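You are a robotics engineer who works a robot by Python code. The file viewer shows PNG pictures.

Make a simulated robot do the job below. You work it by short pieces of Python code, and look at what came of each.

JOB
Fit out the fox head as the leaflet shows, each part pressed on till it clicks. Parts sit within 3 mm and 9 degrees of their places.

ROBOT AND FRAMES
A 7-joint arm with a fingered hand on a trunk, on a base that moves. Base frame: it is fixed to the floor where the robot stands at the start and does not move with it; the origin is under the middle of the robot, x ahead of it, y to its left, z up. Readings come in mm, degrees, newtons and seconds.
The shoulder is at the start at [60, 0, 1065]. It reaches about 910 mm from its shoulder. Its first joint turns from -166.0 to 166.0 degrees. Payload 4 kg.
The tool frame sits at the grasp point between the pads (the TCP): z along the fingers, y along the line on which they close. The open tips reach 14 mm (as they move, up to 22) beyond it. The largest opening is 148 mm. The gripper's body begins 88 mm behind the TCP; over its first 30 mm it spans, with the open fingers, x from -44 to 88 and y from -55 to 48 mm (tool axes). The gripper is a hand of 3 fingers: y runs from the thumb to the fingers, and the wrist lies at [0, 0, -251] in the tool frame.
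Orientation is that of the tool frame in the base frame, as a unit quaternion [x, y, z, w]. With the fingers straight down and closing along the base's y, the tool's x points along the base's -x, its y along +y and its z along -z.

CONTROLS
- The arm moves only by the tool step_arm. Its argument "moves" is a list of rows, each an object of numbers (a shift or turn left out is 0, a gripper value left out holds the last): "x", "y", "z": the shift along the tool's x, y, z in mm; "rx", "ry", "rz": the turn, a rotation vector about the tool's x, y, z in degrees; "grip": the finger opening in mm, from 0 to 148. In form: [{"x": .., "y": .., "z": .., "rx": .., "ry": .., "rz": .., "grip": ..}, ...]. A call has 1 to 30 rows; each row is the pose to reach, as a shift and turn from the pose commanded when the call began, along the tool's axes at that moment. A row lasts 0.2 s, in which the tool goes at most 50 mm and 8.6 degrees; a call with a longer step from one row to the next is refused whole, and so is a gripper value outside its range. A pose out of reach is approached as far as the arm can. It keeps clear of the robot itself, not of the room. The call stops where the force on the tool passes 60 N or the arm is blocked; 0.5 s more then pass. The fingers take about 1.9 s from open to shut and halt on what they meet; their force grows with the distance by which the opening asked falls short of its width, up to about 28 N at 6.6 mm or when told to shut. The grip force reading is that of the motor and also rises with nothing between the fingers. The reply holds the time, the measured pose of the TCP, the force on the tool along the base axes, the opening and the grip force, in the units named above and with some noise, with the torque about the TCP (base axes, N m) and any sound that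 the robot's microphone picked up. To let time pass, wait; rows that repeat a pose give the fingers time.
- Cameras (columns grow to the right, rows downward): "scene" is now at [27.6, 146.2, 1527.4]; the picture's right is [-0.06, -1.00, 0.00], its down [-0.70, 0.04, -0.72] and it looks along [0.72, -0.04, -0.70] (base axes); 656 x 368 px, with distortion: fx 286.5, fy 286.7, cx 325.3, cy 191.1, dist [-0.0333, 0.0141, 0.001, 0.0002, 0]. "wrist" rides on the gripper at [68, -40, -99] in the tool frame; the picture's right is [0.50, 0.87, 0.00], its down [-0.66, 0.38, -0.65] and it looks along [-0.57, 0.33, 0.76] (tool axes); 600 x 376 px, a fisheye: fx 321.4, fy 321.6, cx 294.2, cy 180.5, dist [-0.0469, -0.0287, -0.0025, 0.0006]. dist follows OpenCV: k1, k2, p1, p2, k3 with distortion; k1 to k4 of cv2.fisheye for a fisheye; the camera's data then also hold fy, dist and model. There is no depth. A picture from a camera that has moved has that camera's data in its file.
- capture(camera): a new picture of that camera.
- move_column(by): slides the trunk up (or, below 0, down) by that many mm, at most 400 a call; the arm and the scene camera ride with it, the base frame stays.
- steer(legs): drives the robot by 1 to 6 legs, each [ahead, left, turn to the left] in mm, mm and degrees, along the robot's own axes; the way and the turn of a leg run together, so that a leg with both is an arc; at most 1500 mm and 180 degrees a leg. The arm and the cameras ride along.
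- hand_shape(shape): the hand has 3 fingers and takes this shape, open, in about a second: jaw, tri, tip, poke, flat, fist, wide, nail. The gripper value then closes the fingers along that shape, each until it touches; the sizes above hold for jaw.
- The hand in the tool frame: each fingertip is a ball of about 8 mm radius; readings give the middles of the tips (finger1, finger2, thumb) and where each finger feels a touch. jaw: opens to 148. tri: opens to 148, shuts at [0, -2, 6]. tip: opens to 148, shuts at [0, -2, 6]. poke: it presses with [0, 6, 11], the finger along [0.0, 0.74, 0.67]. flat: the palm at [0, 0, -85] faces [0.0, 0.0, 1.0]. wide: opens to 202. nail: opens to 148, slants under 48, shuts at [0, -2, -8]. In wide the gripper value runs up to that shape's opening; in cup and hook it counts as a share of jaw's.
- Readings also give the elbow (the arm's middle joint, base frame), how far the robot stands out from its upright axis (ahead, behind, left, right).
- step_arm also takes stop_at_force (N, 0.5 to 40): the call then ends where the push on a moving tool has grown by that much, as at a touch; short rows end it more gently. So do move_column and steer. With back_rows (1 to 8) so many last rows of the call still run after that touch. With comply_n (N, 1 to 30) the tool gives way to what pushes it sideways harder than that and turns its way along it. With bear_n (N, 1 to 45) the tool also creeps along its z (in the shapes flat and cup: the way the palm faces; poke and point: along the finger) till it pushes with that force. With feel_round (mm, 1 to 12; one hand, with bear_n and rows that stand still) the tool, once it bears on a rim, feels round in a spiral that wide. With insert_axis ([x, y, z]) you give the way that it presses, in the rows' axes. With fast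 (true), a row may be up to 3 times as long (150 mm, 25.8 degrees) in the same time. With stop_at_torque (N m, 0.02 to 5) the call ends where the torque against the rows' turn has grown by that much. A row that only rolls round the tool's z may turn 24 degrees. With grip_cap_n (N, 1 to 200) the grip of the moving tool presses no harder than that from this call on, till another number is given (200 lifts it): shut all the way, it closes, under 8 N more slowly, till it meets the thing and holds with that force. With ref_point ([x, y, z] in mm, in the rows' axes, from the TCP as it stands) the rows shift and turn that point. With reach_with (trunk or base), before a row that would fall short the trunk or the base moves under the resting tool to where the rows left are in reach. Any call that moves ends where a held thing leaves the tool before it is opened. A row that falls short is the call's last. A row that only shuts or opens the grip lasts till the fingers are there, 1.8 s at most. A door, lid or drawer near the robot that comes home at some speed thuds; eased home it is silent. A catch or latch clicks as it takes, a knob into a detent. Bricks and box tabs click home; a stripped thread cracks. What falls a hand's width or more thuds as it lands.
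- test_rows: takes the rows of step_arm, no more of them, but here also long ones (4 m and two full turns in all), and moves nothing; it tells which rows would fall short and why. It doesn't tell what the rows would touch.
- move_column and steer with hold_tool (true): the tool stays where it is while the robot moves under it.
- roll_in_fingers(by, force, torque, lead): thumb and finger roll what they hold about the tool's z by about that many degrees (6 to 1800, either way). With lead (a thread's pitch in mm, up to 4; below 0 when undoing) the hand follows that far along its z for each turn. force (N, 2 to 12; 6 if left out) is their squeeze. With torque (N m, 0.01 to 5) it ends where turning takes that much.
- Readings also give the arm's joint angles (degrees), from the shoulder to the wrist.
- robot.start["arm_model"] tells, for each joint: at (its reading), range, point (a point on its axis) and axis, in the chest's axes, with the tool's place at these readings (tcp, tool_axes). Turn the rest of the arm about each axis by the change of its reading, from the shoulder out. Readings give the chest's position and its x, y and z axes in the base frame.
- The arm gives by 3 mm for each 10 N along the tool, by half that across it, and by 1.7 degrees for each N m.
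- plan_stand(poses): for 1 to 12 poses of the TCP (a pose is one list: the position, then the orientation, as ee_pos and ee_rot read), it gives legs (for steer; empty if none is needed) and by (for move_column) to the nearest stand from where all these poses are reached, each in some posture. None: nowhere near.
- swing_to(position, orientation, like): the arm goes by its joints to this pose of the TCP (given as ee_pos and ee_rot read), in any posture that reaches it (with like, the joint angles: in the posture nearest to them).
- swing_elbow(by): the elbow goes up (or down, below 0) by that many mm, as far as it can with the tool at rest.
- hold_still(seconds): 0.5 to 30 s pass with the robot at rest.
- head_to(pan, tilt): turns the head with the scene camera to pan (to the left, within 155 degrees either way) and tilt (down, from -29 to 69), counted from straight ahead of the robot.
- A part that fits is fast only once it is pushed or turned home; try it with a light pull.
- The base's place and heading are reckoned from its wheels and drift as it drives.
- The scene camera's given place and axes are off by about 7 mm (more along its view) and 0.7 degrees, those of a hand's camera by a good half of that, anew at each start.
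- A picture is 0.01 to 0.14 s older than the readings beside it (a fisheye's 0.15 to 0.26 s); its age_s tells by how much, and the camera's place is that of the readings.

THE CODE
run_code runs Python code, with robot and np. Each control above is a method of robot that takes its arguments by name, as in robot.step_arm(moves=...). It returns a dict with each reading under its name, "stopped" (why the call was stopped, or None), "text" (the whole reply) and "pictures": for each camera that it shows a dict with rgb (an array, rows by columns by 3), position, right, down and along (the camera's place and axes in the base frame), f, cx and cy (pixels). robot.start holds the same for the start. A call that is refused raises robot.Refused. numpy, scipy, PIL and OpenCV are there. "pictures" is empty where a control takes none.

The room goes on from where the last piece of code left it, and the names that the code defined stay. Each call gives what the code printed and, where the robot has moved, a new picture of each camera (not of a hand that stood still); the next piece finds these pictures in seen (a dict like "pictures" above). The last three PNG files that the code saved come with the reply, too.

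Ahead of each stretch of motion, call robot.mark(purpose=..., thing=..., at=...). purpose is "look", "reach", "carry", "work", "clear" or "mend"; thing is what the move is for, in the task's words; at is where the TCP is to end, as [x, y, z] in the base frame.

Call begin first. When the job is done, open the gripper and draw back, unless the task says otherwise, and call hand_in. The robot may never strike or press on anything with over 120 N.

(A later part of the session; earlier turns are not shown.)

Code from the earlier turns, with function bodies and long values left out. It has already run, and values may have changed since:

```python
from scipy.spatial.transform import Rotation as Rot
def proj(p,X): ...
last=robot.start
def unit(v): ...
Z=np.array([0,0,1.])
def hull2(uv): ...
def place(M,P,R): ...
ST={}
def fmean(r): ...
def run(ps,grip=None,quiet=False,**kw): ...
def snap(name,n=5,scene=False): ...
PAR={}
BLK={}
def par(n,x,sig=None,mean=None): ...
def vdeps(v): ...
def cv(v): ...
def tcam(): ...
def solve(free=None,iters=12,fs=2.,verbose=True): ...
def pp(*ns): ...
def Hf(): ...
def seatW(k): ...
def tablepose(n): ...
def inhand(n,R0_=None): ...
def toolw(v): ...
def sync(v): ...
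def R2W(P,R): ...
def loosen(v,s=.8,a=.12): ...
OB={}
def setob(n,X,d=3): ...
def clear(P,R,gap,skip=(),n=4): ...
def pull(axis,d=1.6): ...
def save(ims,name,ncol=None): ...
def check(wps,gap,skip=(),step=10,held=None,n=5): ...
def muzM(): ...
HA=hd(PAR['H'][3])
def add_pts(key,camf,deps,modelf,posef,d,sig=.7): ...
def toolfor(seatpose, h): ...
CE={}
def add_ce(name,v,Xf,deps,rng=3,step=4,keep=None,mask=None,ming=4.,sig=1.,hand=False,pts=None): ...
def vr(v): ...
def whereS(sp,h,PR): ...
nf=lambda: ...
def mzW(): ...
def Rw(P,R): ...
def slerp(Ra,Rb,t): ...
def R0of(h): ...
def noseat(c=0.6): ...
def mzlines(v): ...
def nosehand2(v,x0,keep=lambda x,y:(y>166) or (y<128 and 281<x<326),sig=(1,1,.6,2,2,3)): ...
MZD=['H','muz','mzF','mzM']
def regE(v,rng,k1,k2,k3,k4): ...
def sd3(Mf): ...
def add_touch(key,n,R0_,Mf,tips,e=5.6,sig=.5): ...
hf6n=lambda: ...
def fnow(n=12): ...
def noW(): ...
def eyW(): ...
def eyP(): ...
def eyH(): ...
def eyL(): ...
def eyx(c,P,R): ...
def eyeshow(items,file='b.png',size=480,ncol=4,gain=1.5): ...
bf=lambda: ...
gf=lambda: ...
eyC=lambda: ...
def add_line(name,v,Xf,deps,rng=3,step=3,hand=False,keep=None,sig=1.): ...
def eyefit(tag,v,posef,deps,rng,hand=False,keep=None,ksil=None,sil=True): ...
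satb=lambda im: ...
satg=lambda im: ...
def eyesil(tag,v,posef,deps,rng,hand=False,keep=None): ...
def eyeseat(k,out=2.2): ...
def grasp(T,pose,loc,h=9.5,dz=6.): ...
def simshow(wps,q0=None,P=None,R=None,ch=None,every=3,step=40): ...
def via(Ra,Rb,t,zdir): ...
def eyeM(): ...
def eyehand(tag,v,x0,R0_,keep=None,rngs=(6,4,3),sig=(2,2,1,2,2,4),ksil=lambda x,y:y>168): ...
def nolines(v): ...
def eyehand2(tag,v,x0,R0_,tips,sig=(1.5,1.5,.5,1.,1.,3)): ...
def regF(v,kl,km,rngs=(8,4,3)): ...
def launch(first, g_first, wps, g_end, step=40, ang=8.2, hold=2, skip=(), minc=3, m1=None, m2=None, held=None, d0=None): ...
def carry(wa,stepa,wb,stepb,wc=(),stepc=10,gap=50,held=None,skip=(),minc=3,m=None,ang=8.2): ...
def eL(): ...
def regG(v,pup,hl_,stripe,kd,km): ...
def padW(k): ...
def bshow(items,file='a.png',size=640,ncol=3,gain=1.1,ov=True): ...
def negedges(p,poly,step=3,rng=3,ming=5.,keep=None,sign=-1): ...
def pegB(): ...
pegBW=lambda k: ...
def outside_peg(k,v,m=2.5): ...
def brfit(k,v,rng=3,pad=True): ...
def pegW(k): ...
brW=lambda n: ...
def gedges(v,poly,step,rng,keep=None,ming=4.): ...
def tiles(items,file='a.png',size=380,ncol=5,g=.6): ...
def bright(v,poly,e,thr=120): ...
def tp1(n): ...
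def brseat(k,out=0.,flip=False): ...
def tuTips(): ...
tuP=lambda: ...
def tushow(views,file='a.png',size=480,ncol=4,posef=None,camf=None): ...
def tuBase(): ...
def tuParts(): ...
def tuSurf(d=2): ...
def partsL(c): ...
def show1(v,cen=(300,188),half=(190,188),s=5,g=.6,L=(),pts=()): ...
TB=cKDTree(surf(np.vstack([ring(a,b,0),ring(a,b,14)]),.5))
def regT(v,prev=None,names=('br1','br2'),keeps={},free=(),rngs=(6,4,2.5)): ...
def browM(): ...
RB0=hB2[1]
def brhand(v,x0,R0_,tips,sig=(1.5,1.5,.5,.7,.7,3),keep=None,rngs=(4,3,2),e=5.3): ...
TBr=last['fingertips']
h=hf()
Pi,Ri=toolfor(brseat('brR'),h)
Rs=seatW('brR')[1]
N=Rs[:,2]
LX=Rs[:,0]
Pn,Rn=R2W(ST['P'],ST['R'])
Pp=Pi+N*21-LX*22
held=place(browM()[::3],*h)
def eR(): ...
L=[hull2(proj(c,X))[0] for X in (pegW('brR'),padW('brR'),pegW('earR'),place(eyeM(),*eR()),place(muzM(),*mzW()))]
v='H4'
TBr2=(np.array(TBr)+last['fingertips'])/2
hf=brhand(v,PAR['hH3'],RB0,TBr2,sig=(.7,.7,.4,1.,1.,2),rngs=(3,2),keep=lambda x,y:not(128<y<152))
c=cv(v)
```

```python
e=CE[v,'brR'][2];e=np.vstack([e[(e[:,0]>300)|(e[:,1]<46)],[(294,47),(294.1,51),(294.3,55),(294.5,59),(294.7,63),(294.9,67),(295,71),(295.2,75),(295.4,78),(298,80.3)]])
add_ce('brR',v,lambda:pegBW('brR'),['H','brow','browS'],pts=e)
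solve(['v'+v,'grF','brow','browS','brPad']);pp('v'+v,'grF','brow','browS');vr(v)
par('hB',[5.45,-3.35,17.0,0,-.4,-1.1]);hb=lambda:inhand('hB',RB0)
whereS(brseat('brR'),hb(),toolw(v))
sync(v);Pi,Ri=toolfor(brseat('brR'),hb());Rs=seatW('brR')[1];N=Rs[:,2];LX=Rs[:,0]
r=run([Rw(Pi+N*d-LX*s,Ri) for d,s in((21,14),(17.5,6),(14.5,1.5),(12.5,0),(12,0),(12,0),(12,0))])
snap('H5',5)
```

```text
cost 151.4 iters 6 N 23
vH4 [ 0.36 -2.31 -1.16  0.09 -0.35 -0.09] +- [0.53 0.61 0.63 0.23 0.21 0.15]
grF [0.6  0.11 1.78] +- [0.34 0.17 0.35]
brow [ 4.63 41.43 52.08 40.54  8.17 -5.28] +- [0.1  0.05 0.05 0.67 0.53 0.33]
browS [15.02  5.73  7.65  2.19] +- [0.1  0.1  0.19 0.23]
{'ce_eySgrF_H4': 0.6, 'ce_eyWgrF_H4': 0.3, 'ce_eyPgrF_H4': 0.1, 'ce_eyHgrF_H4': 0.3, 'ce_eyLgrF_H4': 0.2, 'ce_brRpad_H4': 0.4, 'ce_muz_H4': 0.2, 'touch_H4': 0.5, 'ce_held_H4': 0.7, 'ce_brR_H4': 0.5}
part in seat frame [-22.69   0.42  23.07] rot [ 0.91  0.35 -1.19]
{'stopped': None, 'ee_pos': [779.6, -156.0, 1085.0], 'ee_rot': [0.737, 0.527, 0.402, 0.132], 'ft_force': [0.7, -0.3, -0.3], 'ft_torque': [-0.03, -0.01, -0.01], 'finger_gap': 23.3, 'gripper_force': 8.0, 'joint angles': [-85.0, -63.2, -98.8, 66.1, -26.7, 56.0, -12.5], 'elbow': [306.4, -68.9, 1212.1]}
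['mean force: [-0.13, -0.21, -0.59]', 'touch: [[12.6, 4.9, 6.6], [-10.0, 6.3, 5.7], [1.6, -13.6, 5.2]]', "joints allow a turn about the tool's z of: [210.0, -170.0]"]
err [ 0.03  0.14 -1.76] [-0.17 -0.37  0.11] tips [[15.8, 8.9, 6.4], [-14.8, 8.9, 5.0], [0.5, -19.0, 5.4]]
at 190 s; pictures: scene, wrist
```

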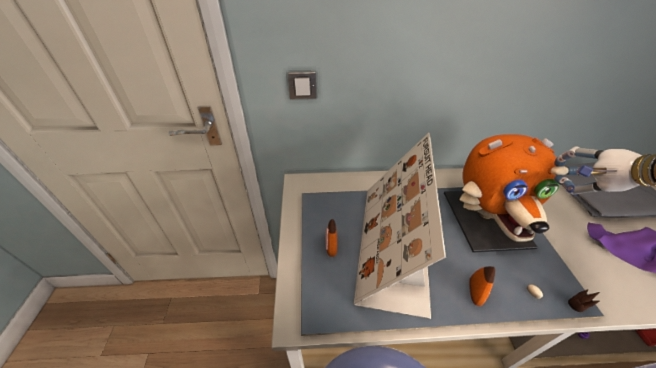

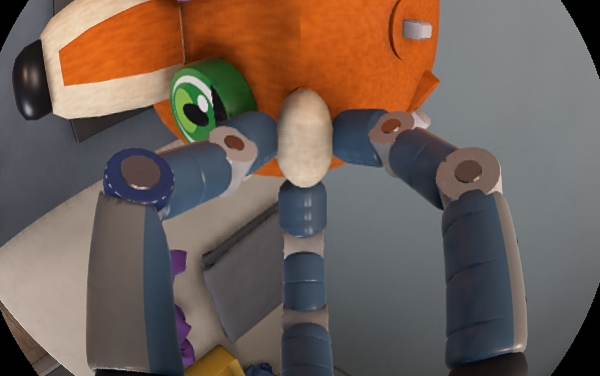

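```python
v='H5';loosen(v,2,.3)
c=cv(v)
L=[hull2(proj(c,X))[0] for X in (padW('brR'),pegW('tuft'),place(eyeM(),*eR()),place(muzM(),*mzW()))]
save([show1(v,(240,90),(230,90),4,L=L,g=.9)],'b.png')
ke=lambda x,y: y<107+(245-x)*.42
for rng in(5,3,2):
    eyefit('grF',v,eR,['H','eye','grF'],rng,keep=ke)
    add_ce('muz',v,lambda:place(muzM(),*mzW()),MZD,rng,6,lambda x,y:62<x<150 and y>95,sig=1.5)
    solve(['v'+v],verbose=False)
pp('v'+v);vr(v)
c=cv(v)
save([show1(v,(300,80),(160,80),6,L=[hull2(proj(c,X))[0] for X in (padW('brR'),pegW('tuft'))]+[hull2(proj(tcam(),place(browM(),*hb())))[0]],g=.9)],'a.png')
whereS(brseat('brR'),hb(),toolw(v))
```

```text
vH5 [-0.15 -1.57  0.35  0.13 -0.29  0.12] +- [0.57 0.75 0.85 0.25 0.23 0.19]
{'ce_eySgrF_H5': 0.8, 'ce_eyWgrF_H5': 0.3, 'ce_eyPgrF_H5': 0.2, 'ce_eyHgrF_H5': 0.3, 'ce_eyLgrF_H5': 0.3, 'ce_muz_H5': 0.3}
part in seat frame [ 1.19  1.26 10.01] rot [-0.02 -0.1  -0.14]
at 190 s; pictures: b.png, a.png
```

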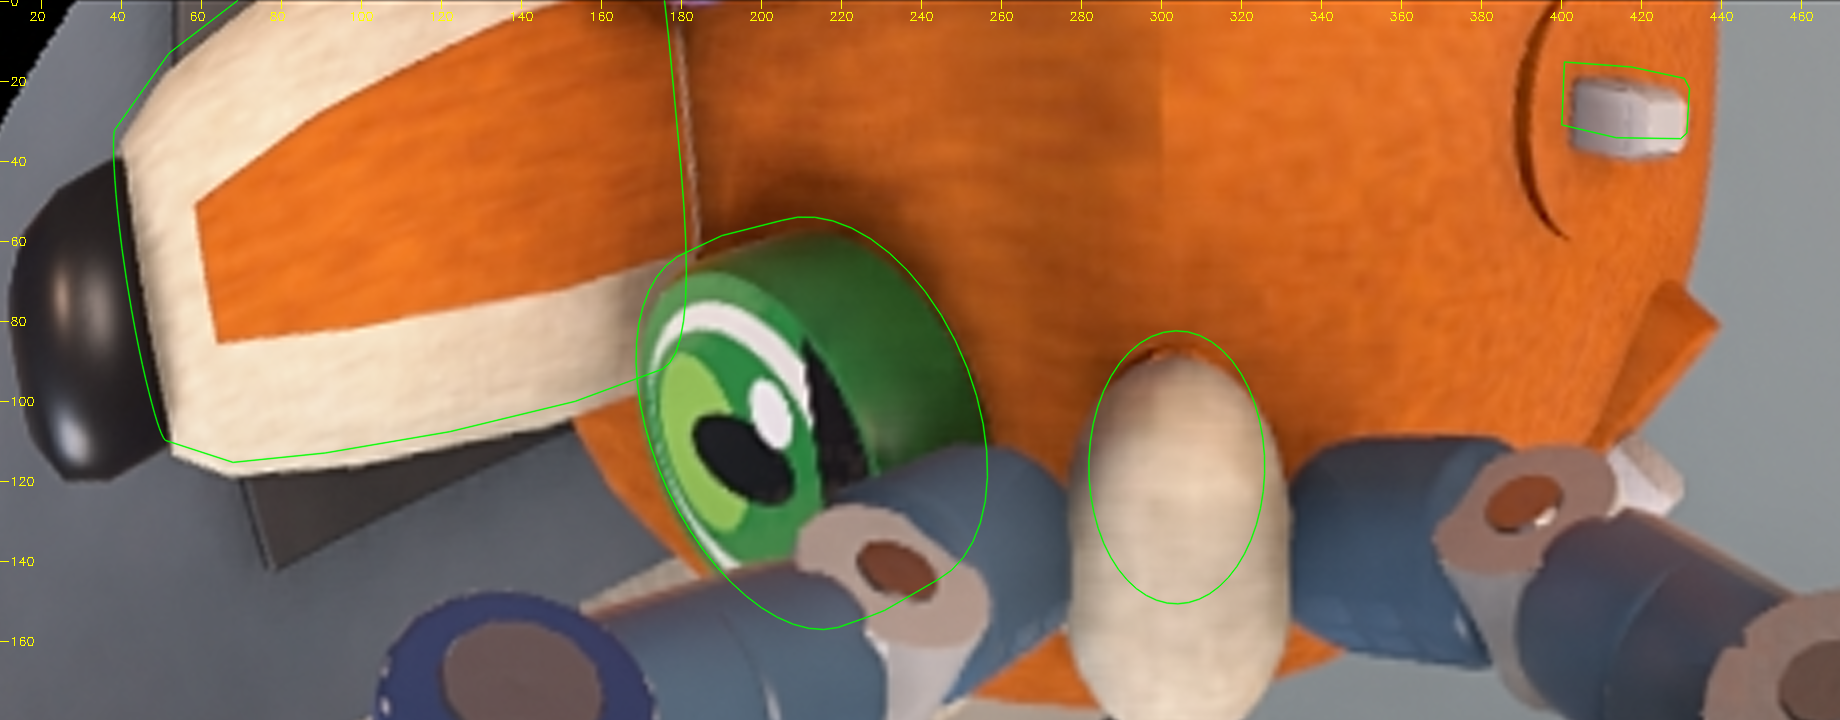

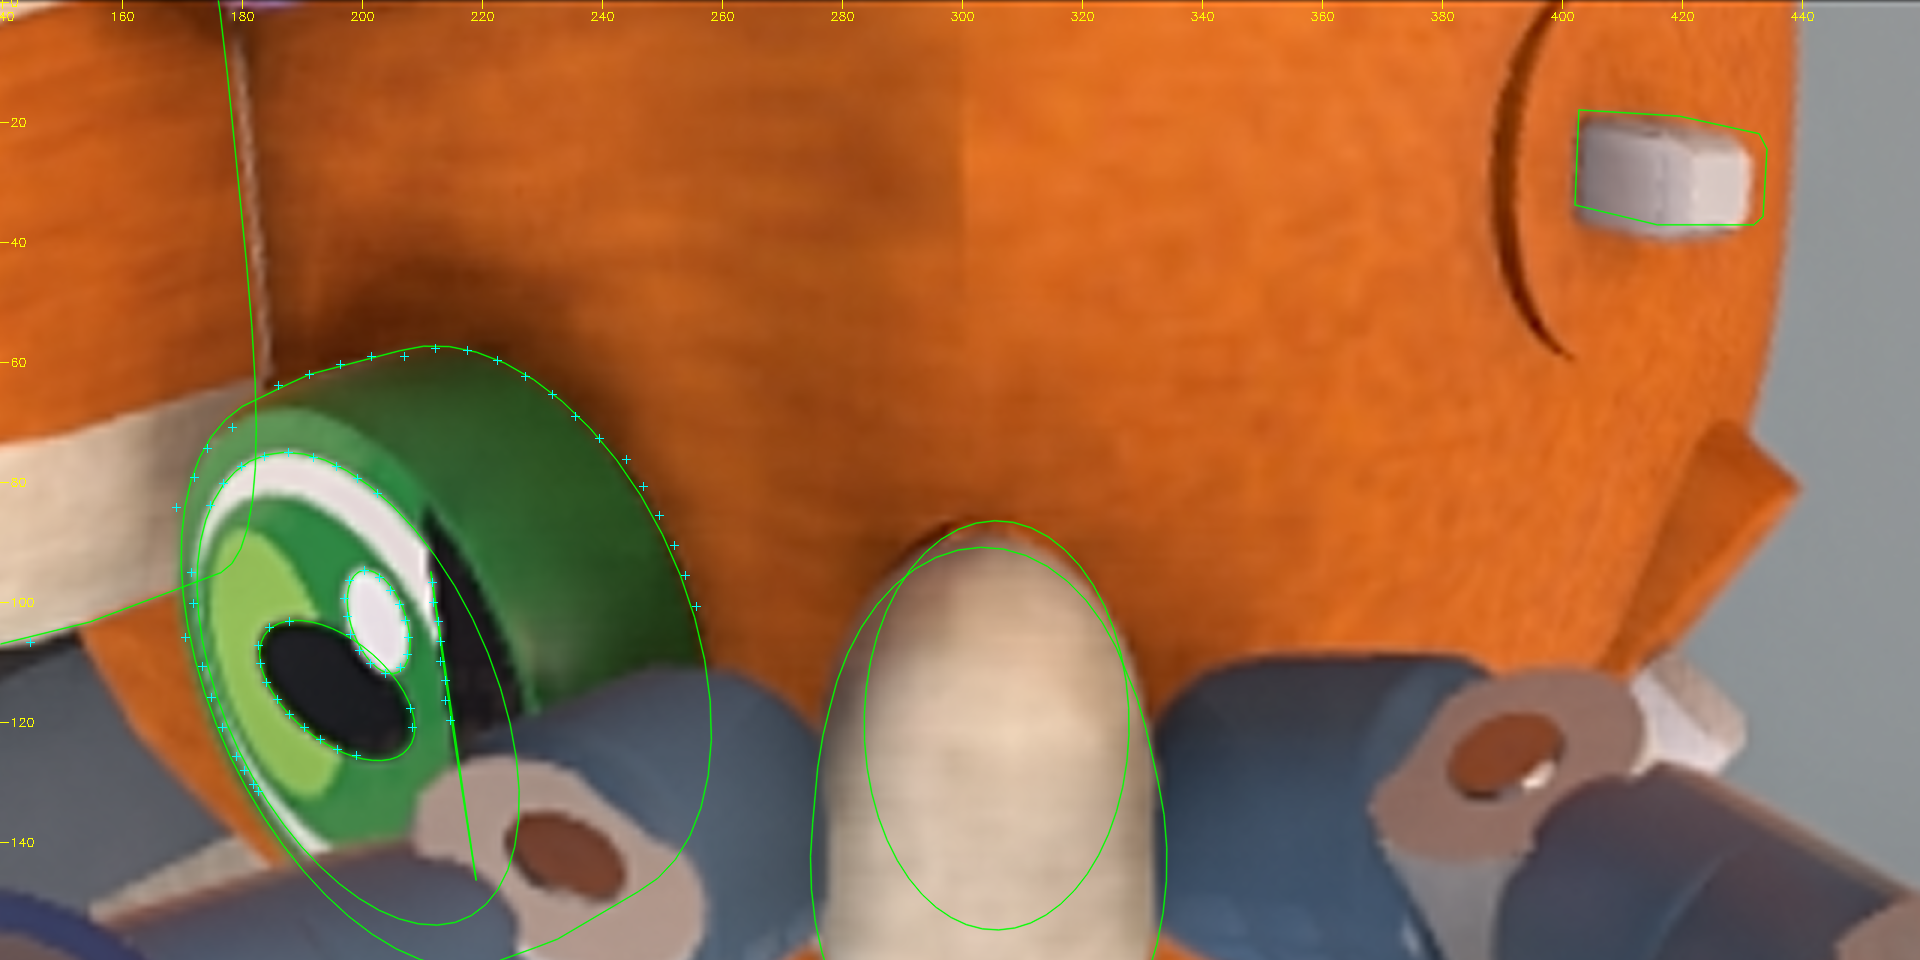

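```python
add_ce('brRpad',v,lambda:padW('brR'),['H','brow','brPad'],pts=[(290,93.3),(292.5,90.8),(295,88.9),(298,87.4)],sig=.7)
Pe,Re=seatW('earR');par('Lep',Pe+Re[:,0]*36,5.)
for vv,q in(('H4',(439.7,38)),('H5',(439.8,81))):
    BLK['Lep'+vv]=(vdeps(vv)+['Lep'],lambda vv=vv,q=q:(proj(cv(vv),PAR['Lep'][None])[0]-q)/.5)
solve(['vH5','Lep']);pp('vH5','Lep');vr(v);print(Re.T@(PAR['Lep']-Pe))
whereS(brseat('brR'),hb(),toolw(v))
c=cv(v)
save([show1(v,(300,100),(50,40),14,L=[hull2(proj(c,X))[0] for X in (padW('brR'),)]+[hull2(proj(tcam(),place(browM(),*hb())))[0]],g=.7)],'a.png')
```

```text
cost 27.4 iters 3 N 9
vH5 [ 0.   -0.87 -0.6   0.17 -0.27  0.36] +- [0.47 0.58 0.49 0.23 0.16 0.14]
Lep [ 890.89 -122.75 1101.3 ] +- [3.37 0.29 0.97]
{'ce_eySgrF_H5': 0.8, 'ce_eyWgrF_H5': 0.3, 'ce_eyPgrF_H5': 0.2, 'ce_eyHgrF_H5': 0.3, 'ce_eyLgrF_H5': 0.2, 'ce_muz_H5': 0.2, 'ce_brRpad_H5': 0.5}
[40.27 -4.    1.05]
part in seat frame [ 1.35  0.98 11.14] rot [-0.19 -0.15 -0.3 ]
at 190 s; pictures: a.png
```

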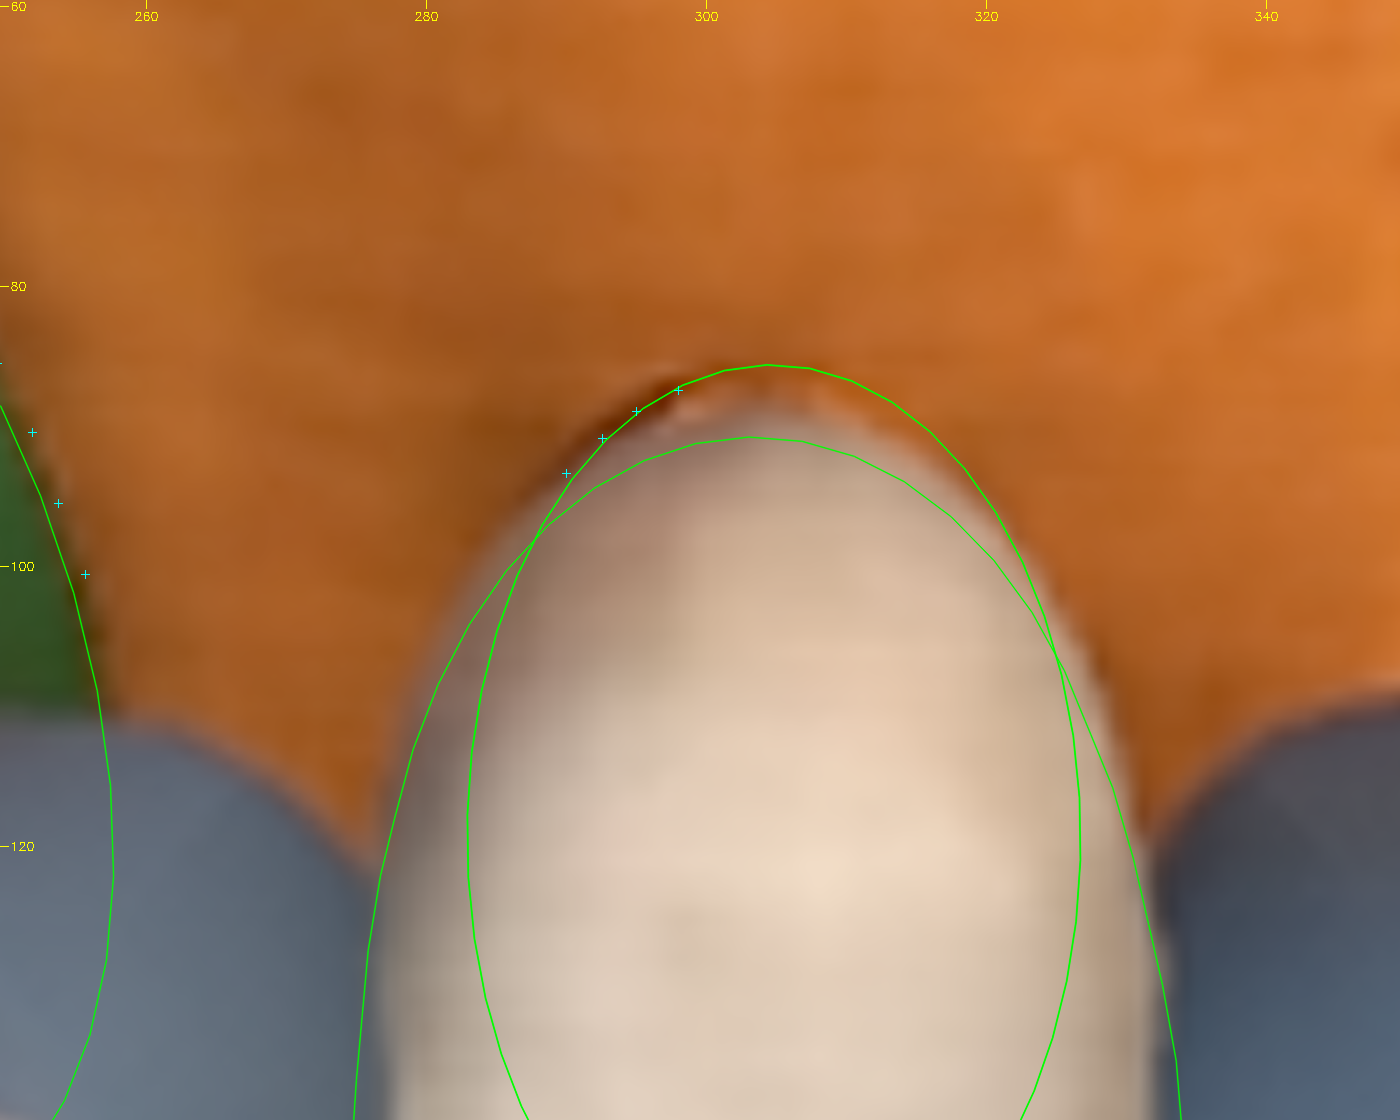

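```python
PAR['hB'][:2]=[5.7,-3.5]
sync(v);Pi,Ri=toolfor(brseat('brR'),hb());Pi=Pi+Rs[:,1]*.15
robot.mark(purpose='work',thing='cream brow',at=Rw(Pi,Ri)[0].tolist())
r=run([Rw(Pi+N*d,Ri) for d in (10.5,9.3,8,6.5,5,3.5,2,.7,-.5,-1.5,-2.3)],stop_at_force=6)
print(Rs.T@fmean(r))
snap('H6',3)
```

```text
{'stopped': None, 'ee_pos': [789.4, -157.0, 1080.1], 'ee_rot': [0.736, 0.53, 0.399, 0.134], 'ft_force': [-4.2, -2.1, 2.1], 'ft_torque': [0.01, 0.03, 0.0], 'finger_gap': 23.2, 'gripper_force': 8.3, 'joint angles': [-86.6, -63.8, -99.6, 65.3, -27.5, 55.1, -12.5], 'elbow': [318.4, -66.1, 1206.2]}
['touch: [[12.4, 5.2, 5.4], [-9.5, 6.7, 6.0], [1.8, -14.3, 4.5]]', "joints allow a turn about the tool's z of: [210.0, -170.0]", 'heard: snap']
err [ 0.09 -3.03  2.31] [-0.61 -0.34  0.07] tips [[16.1, 8.9, 4.6], [-15.7, 7.9, 5.8], [0.5, -19.0, 5.4]]
[-0.88  1.34  4.89]
at 193 s; pictures: scene, wrist
```

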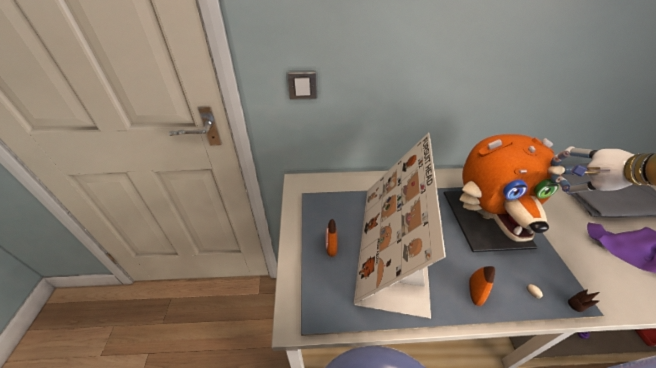

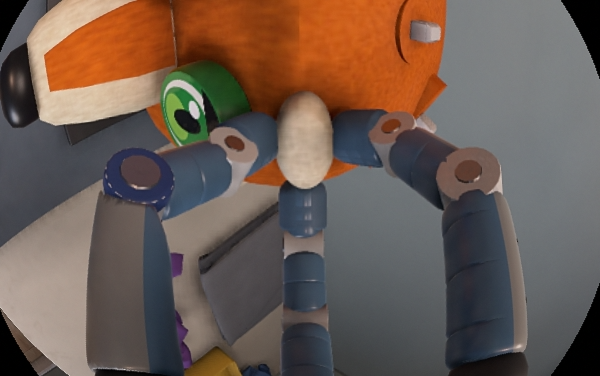

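```python
r=pull(N,4.8)
snap('H7',3)
setob('browR',place(browM(),*brseat('brR')),2);del OB['peg_brR']
# plan for the second brow
Pn,Rn=R2W(ST['P'],ST['R'])
for loc in(0,60,120):
    Pg,Rg,h1_,gapB=grasp(TB,tablepose('br1'),loc,10.)
    for fl in(False,True):
        Pi,Ri=toolfor(brseat('brL',0,fl),h1_)
        print(loc,fl,'turn to pick',round(np.degrees(Rot.from_matrix(Rn.T@Rg).magnitude())),'to seat',round(np.degrees(Rot.from_matrix(Ri.T@Rg).magnitude())),'cam dir',np.round((Ri@unit([68,-40,0]))@Hf()[1],2),clear(Pg,Rg,44,('br1','mat'),2)[1:],clear(Pi,Ri,gapB,('peg_brL',),2))
```

```text
pull force along the axis -2.81 F [ 2.72 -2.3  -2.08] stopped None ['touch: [[13.9, 5.5, 4.7], [-10.2, 5.9, 6.1], [1.8, -14.2, 4.7]]']
0 False turn to pick 134 to seat 80 cam dir [0.61 0.5  0.62] [(27.6, 'nose', 'body')] [(4.3, 'skull', 'f10'), (7.7, 'eyeL', 'f20')]
0 True turn to pick 134 to seat 122 cam dir [-0.61 -0.5  -0.62] [(27.6, 'nose', 'body')] [(1.4, 'skull', 'th0'), (7.0, 'eyeL', 'f10')]
60 False turn to pick 83 to seat 80 cam dir [ 0.08  0.99 -0.08] [(11.7, 'jaw', 'cam')] [(1.4, 'skull', 'f20'), (7.0, 'eyeL', 'th0')]
60 True turn to pick 83 to seat 122 cam dir [-0.08 -0.99  0.08] [(11.7, 'jaw', 'cam')] [(4.3, 'skull', 'th0'), (7.7, 'eyeL', 'f10')]
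120 False turn to pick 50 to seat 80 cam dir [-0.53  0.49 -0.69] [(27.6, 'nose', 'body')] [(4.3, 'skull', 'f20'), (7.7, 'eyeL', 'th0')]
120 True turn to pick 50 to seat 122 cam dir [ 0.53 -0.49  0.69] [(27.6, 'nose', 'body')] [(1.4, 'skull', 'f10'), (7.0, 'eyeL', 'f20')]
at 194 s; pictures: scene, wrist
```

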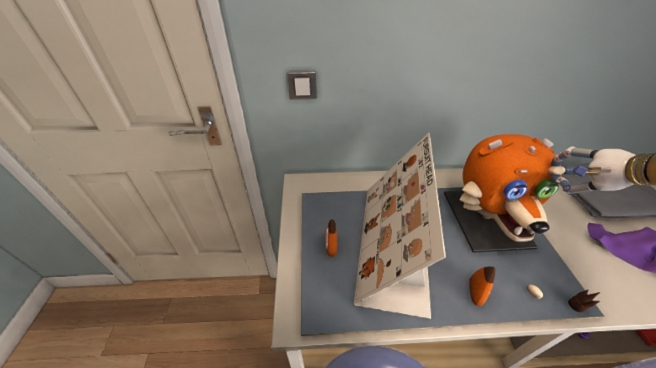

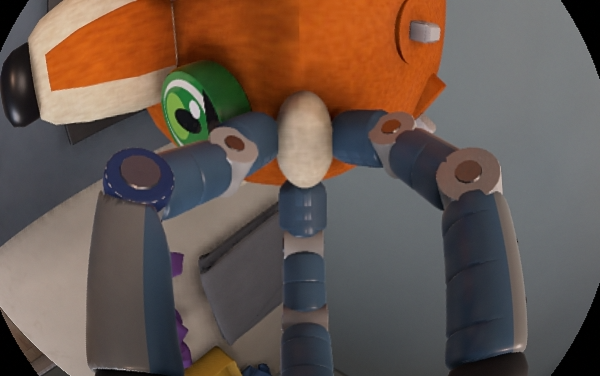

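```python
Pg,Rg,hB1,gapB=grasp(TB,tablepose('br1'),120,10.)
first=[(Pn,Rn),(Pn+N*3,Rn),(Pn+N*11,Rn),(Pn+N*22,Rn)]
wps=[(Pn+N*55-HA*15,slerp(Rn,Rg,.15)),(np.array([655,-172,1030.]),slerp(Rn,Rg,.6)),(Pg+Z*95+[-3,-5,0],Rg),(Pg+Z*40,Rg)]
check([Rw(*x) for x in first[1:]+wps+[(Pg,Rg)]],42,skip=('br1','mat'))
q=simshow([Rw(*x) for x in first[1:]+wps+[(Pg,Rg)]])
r=launch(first,36,wps,43,step=40,minc=.5,skip=('browR',),m1=dict(purpose='clear',thing='cream brow',at=Rw(*first[-1])[0].tolist()),m2=dict(purpose='reach',thing='second cream brow',at=Rw(Pg,Rg)[0].tolist()))
snap('I1',5,True)
```

```text
41 [(1.0, 'mat', 'f10', 40), (9.6, 'browR', 'th0', 0), (12.0, 'nose', 'f11', 29), (16.0, 'eyeR', 'th0', 0), (19.3, 'skull', 'f10', 0)]
    1 [ 729. -167. 1102.] [ -82.  -57. -100.   66.  -28.   65.   -9.] [ 293.  -55. 1241.] 
    4 [ 659. -169. 1029.] [ -81.  -52. -107.   75.  -37.   71.   -0.] [ 286.  -42. 1261.] 
    7 [ 616. -151.  931.] [ -86.  -53. -116.   85.  -47.   71.   12.] [ 309.  -43. 1255.] 
    10 [ 612. -143.  824.] [ -90.  -60. -124.   90.  -55.   61.   18.] [ 328.  -63. 1213.] 
4 11 clear [(7.8, 'eyeR', 'th0'), (10.3, 'eyeR', 'th0'), (12.4, 'nose', 'f11')]
end [ -89.  -56. -122.   89.  -52.   64.   16.] [ 323.  -53. 1234.]
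every row is in reach
{'stopped': None, 'ee_pos': [613.8, -144.8, 862.9], 'ee_rot': [0.858, 0.513, 0.001, 0.004], 'ft_force': [0.3, 0.3, 0.1], 'ft_torque': [0.02, 0.0, 0.04], 'finger_gap': 42.3, 'gripper_force': 0.1, 'joint angles': [-90.6, -54.9, -125.3, 88.7, -48.9, 62.2, 14.6], 'elbow': [328.0, -47.3, 1238.4]}
['mean force: [0.39, -0.29, -0.53]', "joints allow a turn about the tool's z of: [170.0, -200.0]"]
err [ 1.54 -2.29 -1.33] [-0.31 -0.28  0.06] tips [[24.4, 15.2, 5.8], [-25.6, 13.9, 6.3], [0.1, -28.8, 6.4]]
elbow [ 328.63  -47.01 1241.71] [(101, 'nose', 'fore'), (111, 'muzzle', 'fore')]
at 200 s; pictures: scene, wrist
```

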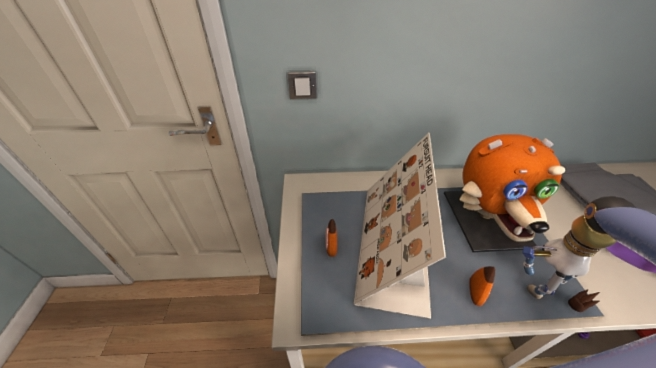

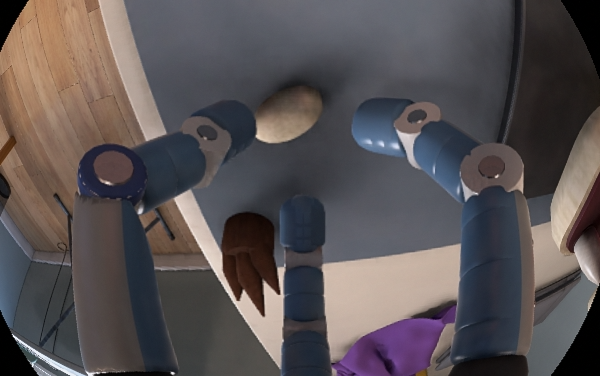

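```python
v='I1';loosen(v,3,.25)
add_pts('tuT_'+v,lambda:cv('I1'),vdeps(v)+['tu1','tuT'],tuTips,tuP,{0:(237.3,301.5),1:(263.8,316.5),2:(278.8,294.5)},1.5)
solve(['v'+v],verbose=False)
for rng in(5,3,2):
    poly=hull2(proj(cv(v),brW('br1')))[0]
    add_ce('br1',v,lambda:brW('br1'),['br1','brS','brZ','brK'],pts=bright(v,poly,gedges(v,poly,3,rng,lambda x,y:x>259),70))
    add_ce('tuB',v,lambda:place(tuBase(),*tuP()),['tu1','tuB','brZ'],pts=gedges(v,hull2(proj(cv(v),place(tuBase(),*tuP())))[0],3,rng,lambda x,y:y<240))
    solve(['v'+v],verbose=False)
pp('v'+v);vr(v)
save([show1(v,(280,115),(60,50),8),show1(v,(255,262),(50,62),8,pts=proj(cv(v),place(tuTips(),*tuP())))],'a.png',2)
print(toolw(v)[0],Pg,np.degrees(Rot.from_matrix(toolw(v)[1]@Rg.T).as_rotvec()))
```

```text
vI1 [ 1.19 -1.84 -1.87  0.09 -0.02  0.09] +- [0.66 0.67 0.93 0.21 0.2  0.17]
{'tuT_I1': 0.2, 'ce_br1_I1': 0.3, 'ce_tuB_I1': 0.1}
[ 614.07 -142.29  862.84] [ 611.55 -142.92  824.  ] [-0.2  -0.31 -0.03]
at 200 s; pictures: a.png
```

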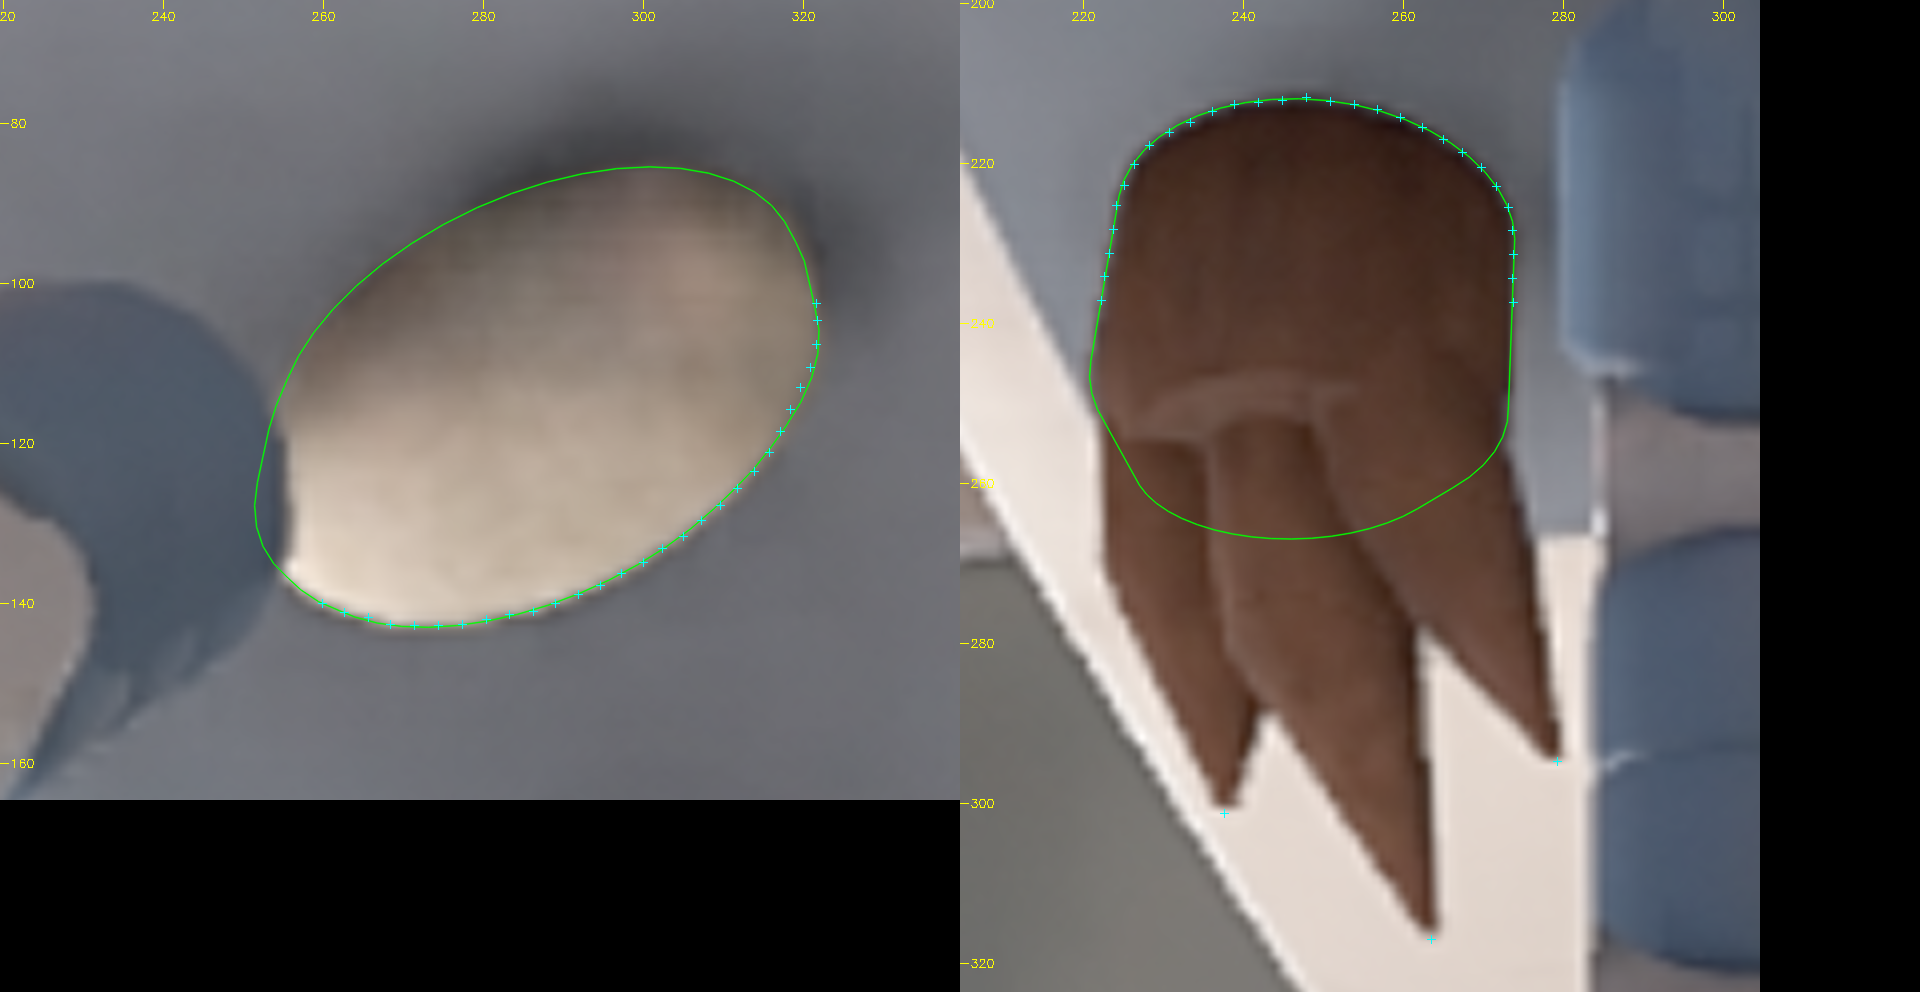

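```python
sync('I1')
robot.mark(purpose='reach',thing='second cream brow',at=Rw(Pg,Rg)[0].tolist())
r=run([Rw(Pg+Z*d,Rg) for d in(27,16,8,3,.5,0,0)],[43,42,41,40,40,40,40])
v='I2';snap(v,4);loosen(v,3,.25);PAR['vI2'][:]=PAR['vI1']
def regI(v,rngs=(7,5,3,2),kb=None,kt=None):
    for rng in rngs:
        poly=hull2(proj(cv(v),brW('br1')))[0]
        add_ce('br1',v,lambda:brW('br1'),['br1','brS','brZ','brK'],pts=bright(v,poly,gedges(v,poly,3,rng,kb),70))
        pt=hull2(proj(cv(v),place(tuBase(),*tuP())))[0];y0=pt[:,1].min()
        add_ce('tuB',v,lambda:place(tuBase(),*tuP()),['tu1','tuB','brZ'],pts=gedges(v,pt,3,rng,lambda x,y:y<y0+30 and x<277))
        solve(['v'+v],verbose=False)
    pp('v'+v);vr(v)
regI(v,kb=lambda x,y:x>266)
save([show1(v,(300,150),(60,55),8),show1(v,(250,310),(50,62),8,pts=proj(cv(v),place(tuTips(),*tuP())))],'a.png',2)
print(toolw(v)[0],Pg,np.degrees(Rot.from_matrix(toolw(v)[1]@Rg.T).as_rotvec()))
```

```text
{'stopped': None, 'ee_pos': [611.4, -146.0, 823.9], 'ee_rot': [0.858, 0.513, -0.002, 0.002], 'ft_force': [-0.2, -0.2, 0.1], 'ft_torque': [-0.04, 0.0, -0.01], 'finger_gap': 39.8, 'gripper_force': 0.1, 'joint angles': [-90.9, -59.6, -125.9, 89.2, -54.1, 60.2, 17.3], 'elbow': [330.4, -60.4, 1219.2]}
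["joints allow a turn about the tool's z of: [160.0, -200.0]"]
err [-0.53 -2.86 -0.17] [-0.34  0.3   0.1 ] tips [[24.4, 13.2, 6.0], [-24.4, 13.7, 6.6], [-0.2, -28.4, 5.9]]
vI2 [ 0.5   0.5  -0.73 -0.02  0.02 -0.03] +- [0.58 0.45 1.17 0.2  0.21 0.17]
{'ce_br1_I2': 0.2, 'ce_tuB_I2': 0.2}
[ 611.85 -144.25  824.82] [ 611.55 -142.92  824.  ] [-0.19  0.15  0.09]
at 201 s; pictures: scene, wrist, a.png
```

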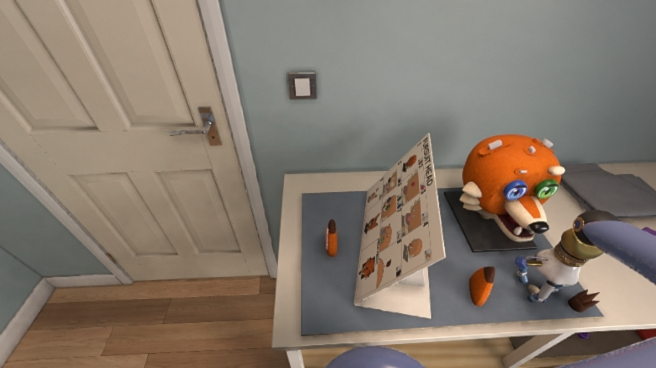

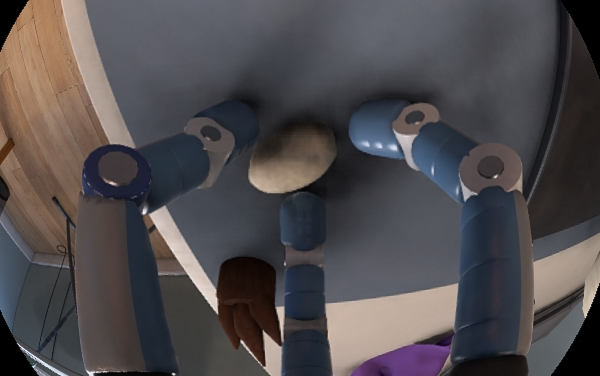

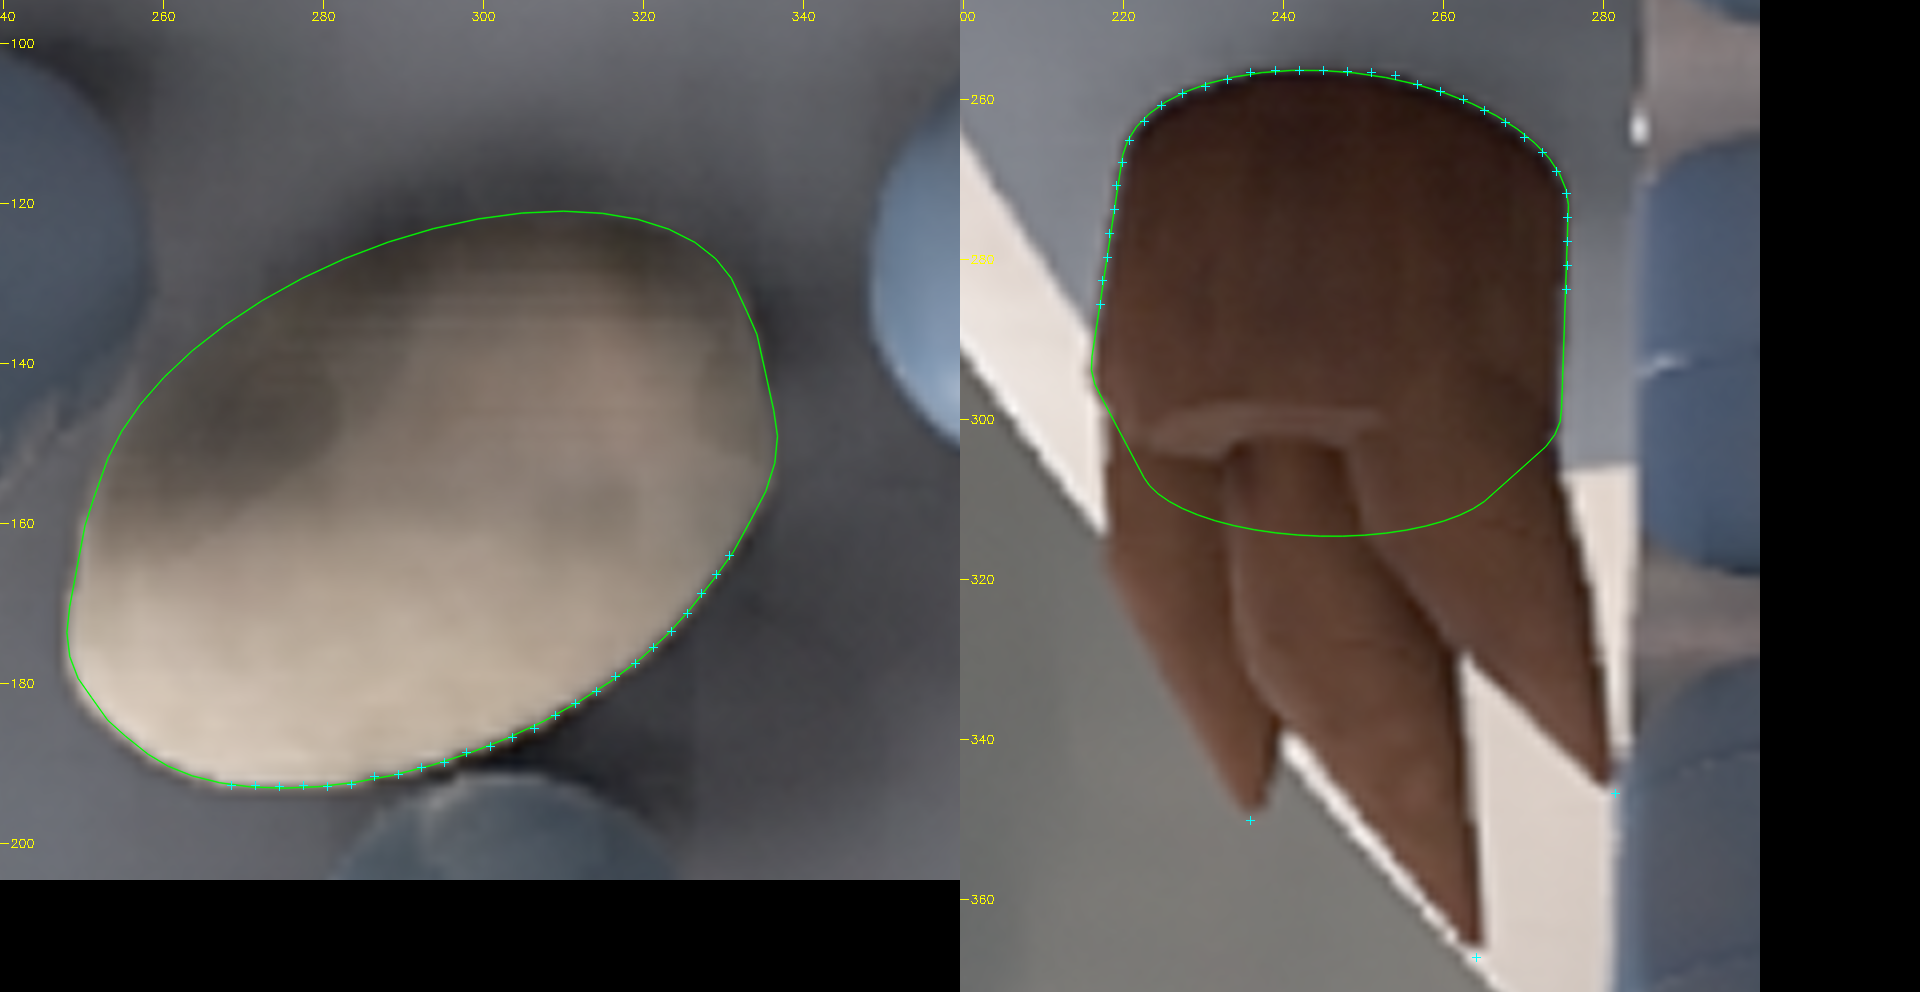

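```python
add_pts('tuT_I2',lambda:cv('I2'),vdeps('I2')+['tu1','tuT'],tuTips,tuP,{0:(236,349.3),1:(264,366.2)},1.)
regI('I2',(2,),kb=lambda x,y:y>160);print(toolw('I2')[0])
sync('I2')
r=run([Rw(Pg+[0,0,.1],Rg)]*5,[37,34,30,0,0],grip_cap_n=8)
print(r.get('touch'),r['fingertips']);snap('I3',5)
TB1=last['fingertips'];RB1=hB1[1]
hf=brhand('I3',np.r_[hB1[0][:2],16.9,0,0,0],RB1,TB1,keep=lambda x,y:y>150,e=5.8)
save([show1('I3',(295,150),(70,60),10)],'a.png')
```

```text
vI2 [ 0.65  0.35 -1.06 -0.06  0.   -0.02] +- [0.47 0.35 0.86 0.16 0.19 0.15]
{'tuT_I2': 0.4, 'ce_br1_I2': 0.2, 'ce_tuB_I2': 0.2}
[ 611.96 -143.98  825.02]
{'stopped': None, 'ee_pos': [609.6, -145.6, 825.2], 'ee_rot': [0.858, 0.514, -0.002, 0.002], 'ft_force': [0.3, 0.1, 0.0], 'ft_torque': [-0.01, 0.01, 0.01], 'finger_gap': 25.6, 'gripper_force': 5.9, 'joint angles': [-90.7, -59.4, -125.9, 89.6, -54.1, 60.0, 17.5], 'elbow': [331.3, -55.6, 1218.3]}
['mean force: [-0.1, 0.09, 0.24]', 'touch: [[11.3, 6.3, 5.2], [-12.1, 5.0, 4.7], [-1.8, -14.4, 4.4]]', "joints allow a turn about the tool's z of: [160.0, -200.0]"]
err [-1.91 -2.24  0.51] [-0.31  0.27  0.1 ] tips [[15.4, 9.2, 4.2], [-16.5, 10.3, 4.2], [-0.5, -19.4, 5.2]]
[[11.3, 6.3, 5.2], [-12.1, 5.0, 4.7], [-1.8, -14.4, 4.4]] [[15.4, 9.2, 4.2], [-16.5, 10.3, 4.2], [-0.5, -19.4, 5.2]]
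hI3 [-6.16 -3.47 16.85 -0.24 -0.06  2.5 ] +- [0.33 0.17 0.33 0.66 0.67 0.77]
{'touch_I3': 0.5, 'ce_held_I3': 0.4}
tips [6.56 6.71 5.85]
at 203 s; pictures: scene, wrist, a.png
```

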